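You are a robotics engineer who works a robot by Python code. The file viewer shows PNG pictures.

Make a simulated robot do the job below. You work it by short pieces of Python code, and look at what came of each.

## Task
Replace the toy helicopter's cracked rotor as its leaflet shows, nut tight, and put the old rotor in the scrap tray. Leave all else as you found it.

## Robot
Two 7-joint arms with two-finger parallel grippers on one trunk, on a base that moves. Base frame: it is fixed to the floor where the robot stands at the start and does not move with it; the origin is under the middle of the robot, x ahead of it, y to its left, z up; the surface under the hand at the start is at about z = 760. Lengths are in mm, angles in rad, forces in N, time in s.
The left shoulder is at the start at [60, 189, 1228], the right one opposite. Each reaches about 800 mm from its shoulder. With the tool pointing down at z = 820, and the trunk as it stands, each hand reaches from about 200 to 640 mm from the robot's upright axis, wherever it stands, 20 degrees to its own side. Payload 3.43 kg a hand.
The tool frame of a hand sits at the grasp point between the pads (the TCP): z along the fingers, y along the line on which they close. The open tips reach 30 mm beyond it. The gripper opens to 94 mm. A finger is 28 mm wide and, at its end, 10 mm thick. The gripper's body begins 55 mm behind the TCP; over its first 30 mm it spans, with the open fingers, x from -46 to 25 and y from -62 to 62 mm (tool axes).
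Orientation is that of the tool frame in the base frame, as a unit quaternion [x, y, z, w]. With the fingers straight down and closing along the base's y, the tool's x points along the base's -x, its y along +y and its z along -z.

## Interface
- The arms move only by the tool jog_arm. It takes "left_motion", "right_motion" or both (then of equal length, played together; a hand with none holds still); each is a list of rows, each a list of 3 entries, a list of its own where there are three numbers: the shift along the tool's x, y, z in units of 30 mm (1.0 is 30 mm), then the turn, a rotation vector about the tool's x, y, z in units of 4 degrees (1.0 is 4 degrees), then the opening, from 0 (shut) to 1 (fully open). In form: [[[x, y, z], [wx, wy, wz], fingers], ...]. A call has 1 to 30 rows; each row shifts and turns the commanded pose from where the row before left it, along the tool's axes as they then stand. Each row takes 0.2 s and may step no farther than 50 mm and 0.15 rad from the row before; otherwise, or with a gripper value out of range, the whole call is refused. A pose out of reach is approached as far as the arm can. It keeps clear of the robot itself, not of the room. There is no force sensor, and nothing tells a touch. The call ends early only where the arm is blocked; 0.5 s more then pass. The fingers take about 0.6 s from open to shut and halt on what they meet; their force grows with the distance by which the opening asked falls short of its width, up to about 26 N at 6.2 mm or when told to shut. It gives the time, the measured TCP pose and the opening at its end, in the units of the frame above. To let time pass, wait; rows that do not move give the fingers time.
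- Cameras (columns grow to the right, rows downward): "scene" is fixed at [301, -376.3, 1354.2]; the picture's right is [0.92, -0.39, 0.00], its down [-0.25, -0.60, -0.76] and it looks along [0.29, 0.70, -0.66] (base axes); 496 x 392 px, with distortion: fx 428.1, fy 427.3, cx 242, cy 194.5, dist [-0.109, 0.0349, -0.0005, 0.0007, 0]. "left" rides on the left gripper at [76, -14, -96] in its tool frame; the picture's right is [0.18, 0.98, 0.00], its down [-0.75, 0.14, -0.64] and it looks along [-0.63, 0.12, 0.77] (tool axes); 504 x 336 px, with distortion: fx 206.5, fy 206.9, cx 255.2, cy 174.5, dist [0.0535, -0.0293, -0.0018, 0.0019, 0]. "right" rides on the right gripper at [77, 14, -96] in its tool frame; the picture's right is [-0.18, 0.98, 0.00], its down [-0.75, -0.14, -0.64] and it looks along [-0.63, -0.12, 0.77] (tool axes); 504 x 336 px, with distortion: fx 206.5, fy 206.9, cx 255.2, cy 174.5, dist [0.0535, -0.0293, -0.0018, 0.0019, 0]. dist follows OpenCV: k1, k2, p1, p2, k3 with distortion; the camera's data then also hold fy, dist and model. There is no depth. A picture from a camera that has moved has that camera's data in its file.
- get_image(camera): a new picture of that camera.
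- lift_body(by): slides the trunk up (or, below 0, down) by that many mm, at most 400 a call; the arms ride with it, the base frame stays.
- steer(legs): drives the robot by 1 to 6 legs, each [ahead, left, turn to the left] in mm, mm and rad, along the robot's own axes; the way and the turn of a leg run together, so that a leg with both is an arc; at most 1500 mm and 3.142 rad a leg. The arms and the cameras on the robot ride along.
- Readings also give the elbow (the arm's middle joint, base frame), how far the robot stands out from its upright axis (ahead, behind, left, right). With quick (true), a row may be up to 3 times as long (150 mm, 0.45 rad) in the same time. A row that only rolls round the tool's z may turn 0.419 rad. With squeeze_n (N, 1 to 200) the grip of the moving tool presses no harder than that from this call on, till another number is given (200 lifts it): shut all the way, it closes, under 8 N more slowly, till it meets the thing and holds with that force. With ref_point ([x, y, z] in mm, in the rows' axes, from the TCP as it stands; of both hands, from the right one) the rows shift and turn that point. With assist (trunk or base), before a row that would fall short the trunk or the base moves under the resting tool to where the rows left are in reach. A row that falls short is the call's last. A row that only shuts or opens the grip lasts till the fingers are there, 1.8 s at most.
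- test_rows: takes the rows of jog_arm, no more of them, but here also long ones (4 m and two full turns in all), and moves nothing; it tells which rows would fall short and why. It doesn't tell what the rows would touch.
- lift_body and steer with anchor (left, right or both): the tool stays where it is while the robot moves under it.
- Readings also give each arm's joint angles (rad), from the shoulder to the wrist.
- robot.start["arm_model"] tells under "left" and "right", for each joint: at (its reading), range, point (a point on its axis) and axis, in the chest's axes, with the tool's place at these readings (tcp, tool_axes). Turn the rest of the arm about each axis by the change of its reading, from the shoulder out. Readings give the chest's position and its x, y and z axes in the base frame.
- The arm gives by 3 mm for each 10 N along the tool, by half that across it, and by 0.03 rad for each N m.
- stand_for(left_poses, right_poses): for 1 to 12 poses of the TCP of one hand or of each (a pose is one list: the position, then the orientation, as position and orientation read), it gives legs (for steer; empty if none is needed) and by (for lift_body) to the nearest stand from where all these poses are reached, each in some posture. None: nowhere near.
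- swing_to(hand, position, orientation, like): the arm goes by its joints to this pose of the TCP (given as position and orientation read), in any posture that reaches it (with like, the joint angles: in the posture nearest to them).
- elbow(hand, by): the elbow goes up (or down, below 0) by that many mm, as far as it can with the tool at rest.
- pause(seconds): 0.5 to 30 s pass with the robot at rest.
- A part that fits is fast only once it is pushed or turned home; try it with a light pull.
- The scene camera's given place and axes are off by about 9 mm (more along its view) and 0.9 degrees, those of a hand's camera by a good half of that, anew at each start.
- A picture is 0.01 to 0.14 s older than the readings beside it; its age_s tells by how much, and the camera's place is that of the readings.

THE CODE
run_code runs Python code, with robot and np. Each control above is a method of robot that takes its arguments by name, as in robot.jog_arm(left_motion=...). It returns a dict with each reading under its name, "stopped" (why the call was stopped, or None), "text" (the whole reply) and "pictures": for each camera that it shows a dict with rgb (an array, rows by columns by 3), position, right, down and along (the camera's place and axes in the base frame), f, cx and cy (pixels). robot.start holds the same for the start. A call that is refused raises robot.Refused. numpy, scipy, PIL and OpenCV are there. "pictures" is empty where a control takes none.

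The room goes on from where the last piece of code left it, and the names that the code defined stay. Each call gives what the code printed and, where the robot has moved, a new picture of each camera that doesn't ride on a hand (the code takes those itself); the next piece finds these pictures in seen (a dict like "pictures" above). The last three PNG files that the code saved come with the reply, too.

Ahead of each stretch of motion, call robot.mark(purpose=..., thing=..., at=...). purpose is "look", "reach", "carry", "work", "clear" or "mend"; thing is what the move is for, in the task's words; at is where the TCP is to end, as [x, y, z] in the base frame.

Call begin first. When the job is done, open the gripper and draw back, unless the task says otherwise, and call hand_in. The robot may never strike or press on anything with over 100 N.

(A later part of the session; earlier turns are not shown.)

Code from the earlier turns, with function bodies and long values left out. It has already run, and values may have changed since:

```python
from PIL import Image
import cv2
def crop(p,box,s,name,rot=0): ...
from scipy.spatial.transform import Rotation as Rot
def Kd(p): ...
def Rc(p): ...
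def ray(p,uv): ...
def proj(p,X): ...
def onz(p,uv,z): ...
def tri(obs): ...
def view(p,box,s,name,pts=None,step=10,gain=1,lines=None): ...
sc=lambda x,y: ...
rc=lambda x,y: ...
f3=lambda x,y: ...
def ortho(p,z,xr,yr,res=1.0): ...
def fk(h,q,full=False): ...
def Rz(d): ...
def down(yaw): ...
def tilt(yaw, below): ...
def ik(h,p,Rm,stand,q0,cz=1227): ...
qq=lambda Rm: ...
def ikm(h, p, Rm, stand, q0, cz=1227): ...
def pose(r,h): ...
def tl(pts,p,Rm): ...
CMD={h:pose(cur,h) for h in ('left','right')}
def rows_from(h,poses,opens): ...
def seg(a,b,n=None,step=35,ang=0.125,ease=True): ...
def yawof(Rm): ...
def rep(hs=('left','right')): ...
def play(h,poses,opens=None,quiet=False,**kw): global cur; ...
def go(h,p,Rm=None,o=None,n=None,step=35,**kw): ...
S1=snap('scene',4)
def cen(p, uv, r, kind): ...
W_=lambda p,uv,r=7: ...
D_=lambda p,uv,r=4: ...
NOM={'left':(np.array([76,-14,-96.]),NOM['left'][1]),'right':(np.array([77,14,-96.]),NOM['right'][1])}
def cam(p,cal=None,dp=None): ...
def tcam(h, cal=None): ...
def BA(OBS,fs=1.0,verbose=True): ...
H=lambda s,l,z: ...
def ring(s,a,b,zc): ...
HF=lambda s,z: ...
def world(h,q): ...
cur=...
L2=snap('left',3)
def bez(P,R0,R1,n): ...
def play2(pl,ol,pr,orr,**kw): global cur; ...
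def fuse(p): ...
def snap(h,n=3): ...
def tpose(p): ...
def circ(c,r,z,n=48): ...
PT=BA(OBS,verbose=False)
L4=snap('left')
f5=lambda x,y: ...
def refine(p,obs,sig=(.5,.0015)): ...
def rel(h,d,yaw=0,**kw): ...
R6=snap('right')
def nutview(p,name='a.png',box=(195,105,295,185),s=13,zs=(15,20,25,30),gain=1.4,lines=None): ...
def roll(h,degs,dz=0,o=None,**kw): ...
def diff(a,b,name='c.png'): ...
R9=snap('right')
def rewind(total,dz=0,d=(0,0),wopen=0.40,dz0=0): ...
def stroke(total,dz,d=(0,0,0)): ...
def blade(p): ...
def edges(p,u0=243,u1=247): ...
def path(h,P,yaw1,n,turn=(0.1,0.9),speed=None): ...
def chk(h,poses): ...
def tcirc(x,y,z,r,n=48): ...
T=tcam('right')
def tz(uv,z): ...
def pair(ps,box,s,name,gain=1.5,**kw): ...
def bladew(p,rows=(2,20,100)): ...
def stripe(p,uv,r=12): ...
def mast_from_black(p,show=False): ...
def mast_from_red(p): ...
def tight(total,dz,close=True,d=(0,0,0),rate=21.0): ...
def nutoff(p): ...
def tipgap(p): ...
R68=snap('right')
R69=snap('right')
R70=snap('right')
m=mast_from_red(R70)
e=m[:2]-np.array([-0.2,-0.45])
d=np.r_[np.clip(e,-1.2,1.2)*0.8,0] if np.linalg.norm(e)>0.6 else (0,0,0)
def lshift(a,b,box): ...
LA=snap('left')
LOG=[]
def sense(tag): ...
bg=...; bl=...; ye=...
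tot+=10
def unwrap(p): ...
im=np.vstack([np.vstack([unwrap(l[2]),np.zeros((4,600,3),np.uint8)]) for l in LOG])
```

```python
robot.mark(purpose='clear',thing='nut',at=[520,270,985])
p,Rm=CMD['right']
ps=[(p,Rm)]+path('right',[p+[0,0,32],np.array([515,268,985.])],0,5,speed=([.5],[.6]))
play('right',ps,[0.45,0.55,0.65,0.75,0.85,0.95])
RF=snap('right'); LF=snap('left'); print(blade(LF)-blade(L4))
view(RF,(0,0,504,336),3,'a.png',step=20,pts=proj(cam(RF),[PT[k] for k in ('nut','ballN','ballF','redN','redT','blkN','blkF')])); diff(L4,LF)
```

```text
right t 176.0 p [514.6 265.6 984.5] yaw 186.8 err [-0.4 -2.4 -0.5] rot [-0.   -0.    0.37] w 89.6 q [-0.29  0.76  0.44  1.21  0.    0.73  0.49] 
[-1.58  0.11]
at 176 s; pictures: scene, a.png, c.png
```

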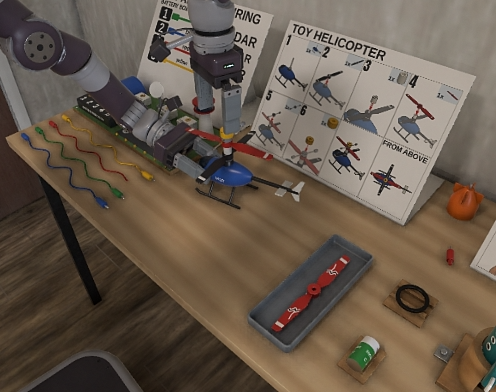

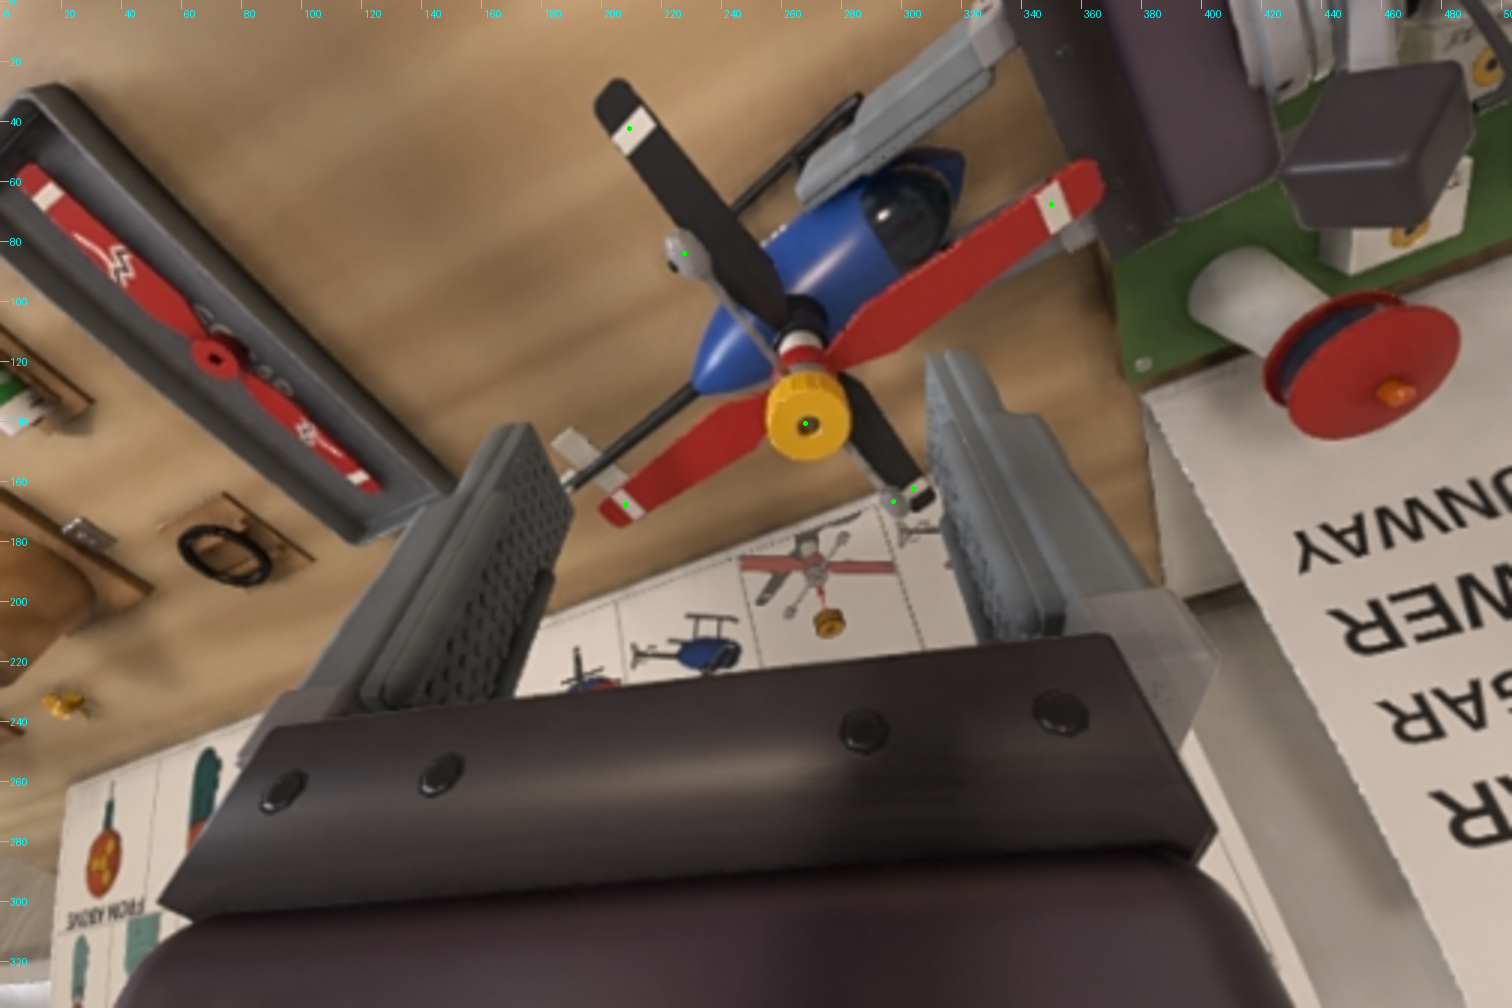

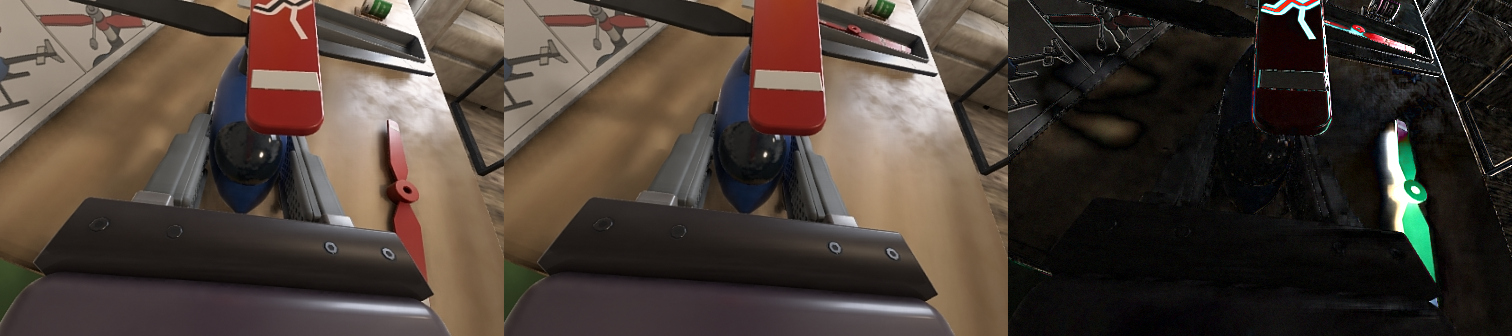

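```python
robot.mark(purpose='clear',thing='toy helicopter',at=[380,435,925])
p,Rm=CMD['left']
pl=[(p,Rm)]*3+bez([p,p-Rm[:,2]*85,HF(185,880),np.array([380,435,925.])],Rm,Rm,10)
pr=seg(CMD['right'],(np.array([400,130,1010.]),CMD['right'][1]),13)
print(robot.test_rows(left_motion=rows_from('left',pl,[.8]*13),right_motion=rows_from('right',pr,[1]*13))['text'])
ol=[0.6,0.7,0.78,0.78,0.78,0.78,0.8,0.85,0.9,0.95,1,1,1]
cur=robot.jog_arm(left_motion=rows_from('left',pl,ol),right_motion=rows_from('right',pr,[1.0]*13))
CMD['left']=pl[-1];CMD['right']=pr[-1]; rep()
SF=snap('scene',4); LG=snap('left')
pair([S1,SF],(180,115,310,215),6,'a.png',gain=1.2); diff(S1,SF); pair([L2,LG],(130,0,350,200),4,'b.png',gain=1.1)
```

```text
every row is in reach
left t 179.1 p [379.5 435.8 926.9] yaw 305.5 err [-0.5  0.8  1.9] rot [-0.18 -0.05  0.1 ] w 94.1 q [ 0.43  0.8   1.31  0.68 -1.81 -1.32 -2.77] 
right t 179.1 p [ 399.8  127.4 1011.8] yaw 186.8 err [-0.2 -2.6  1.8] rot [-0.   -0.    0.37] w 94.0 q [-0.14  0.2   0.71  1.86  0.    0.37  0.34]
at 179 s; pictures: scene, a.png, c.png, b.png
```

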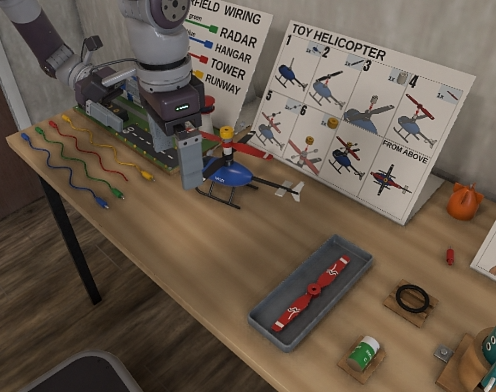

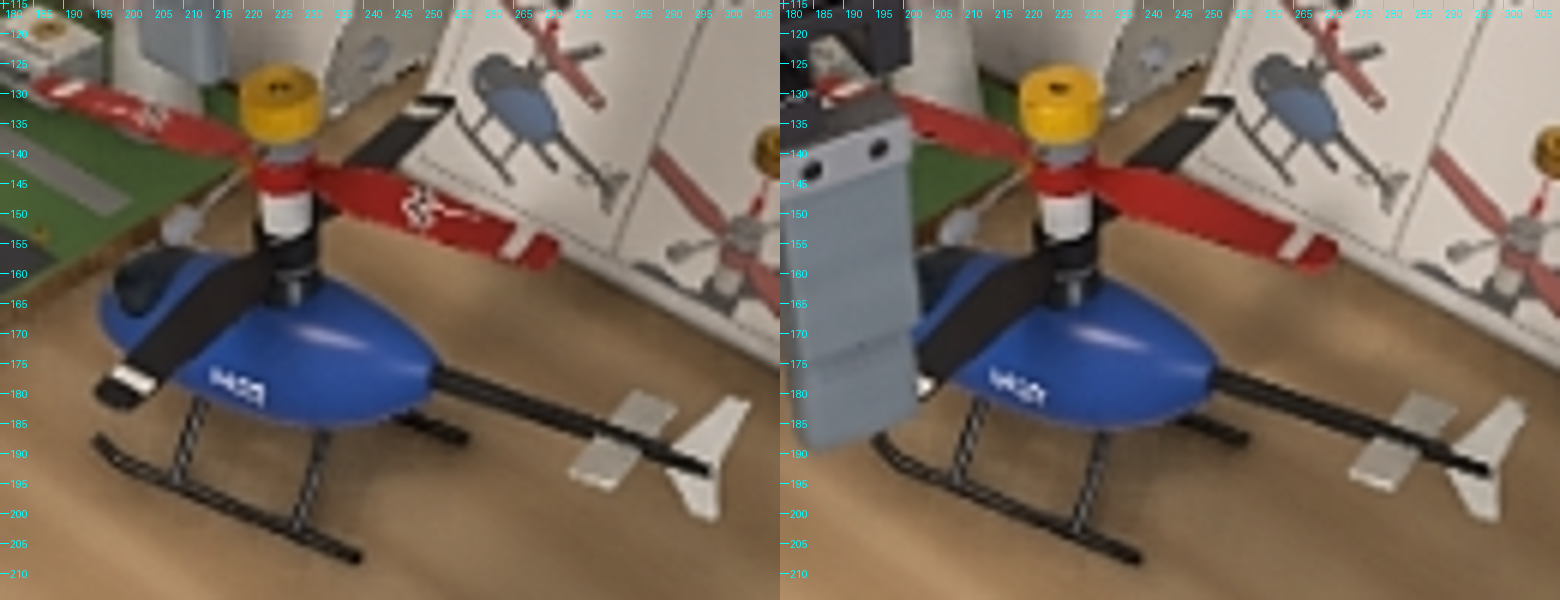

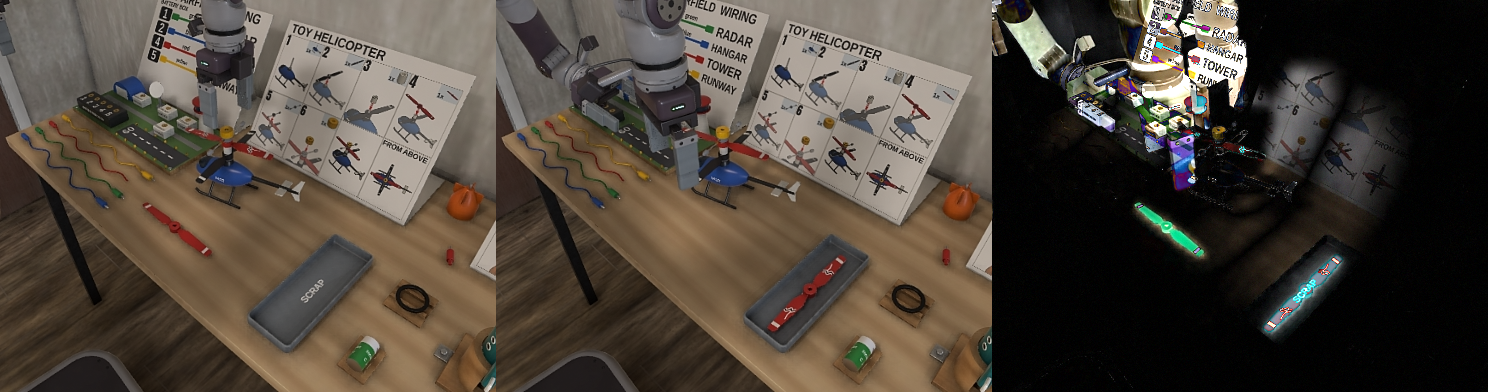

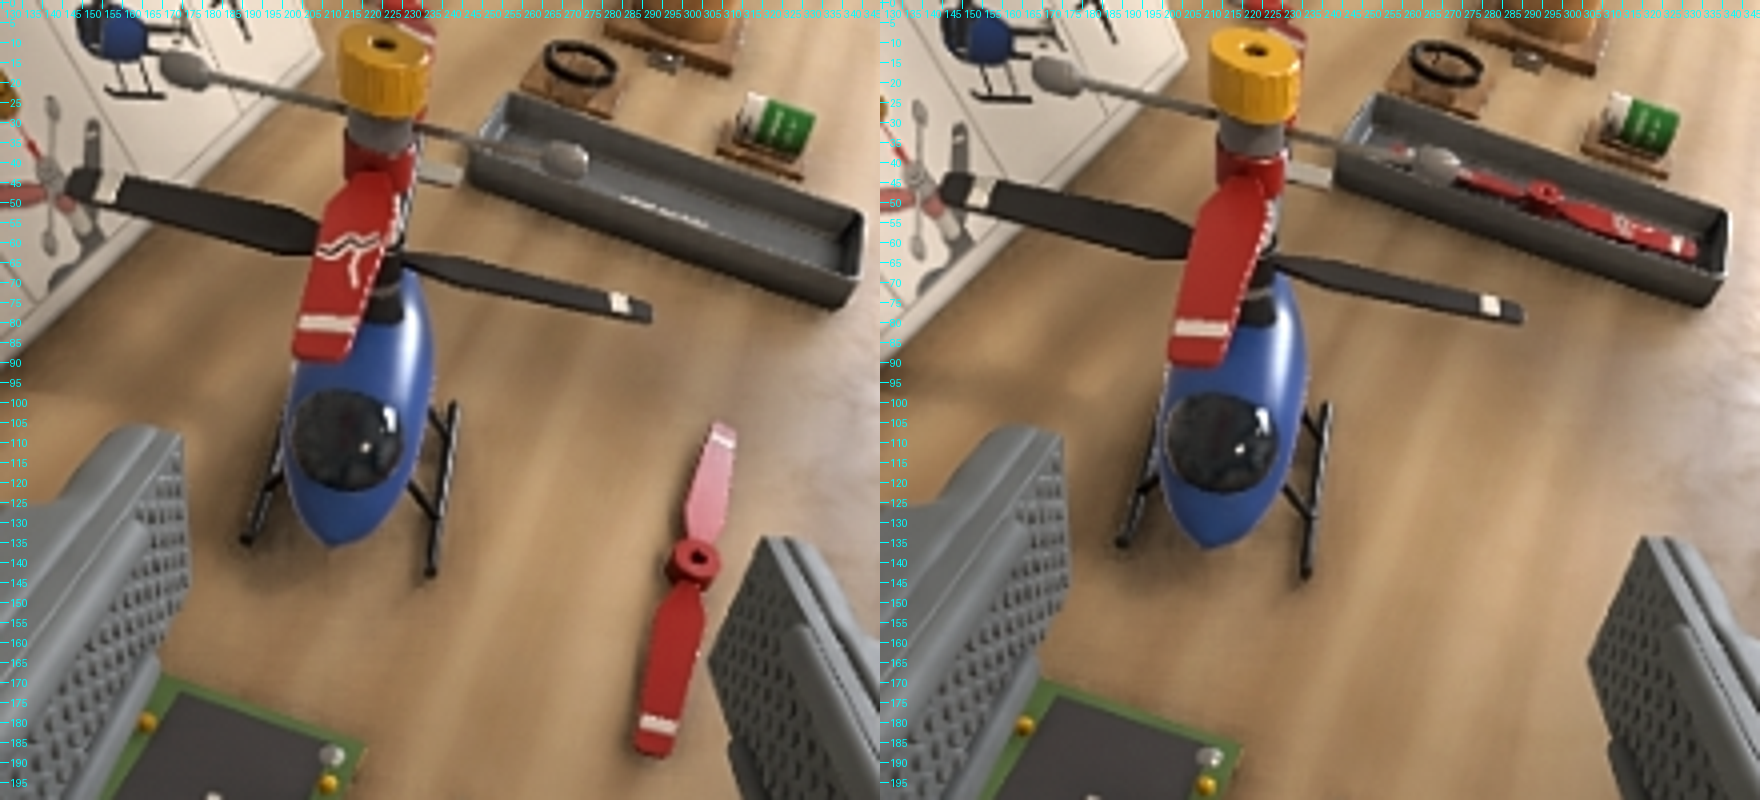

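Request:
hand_in()

```text
Handed in.
```

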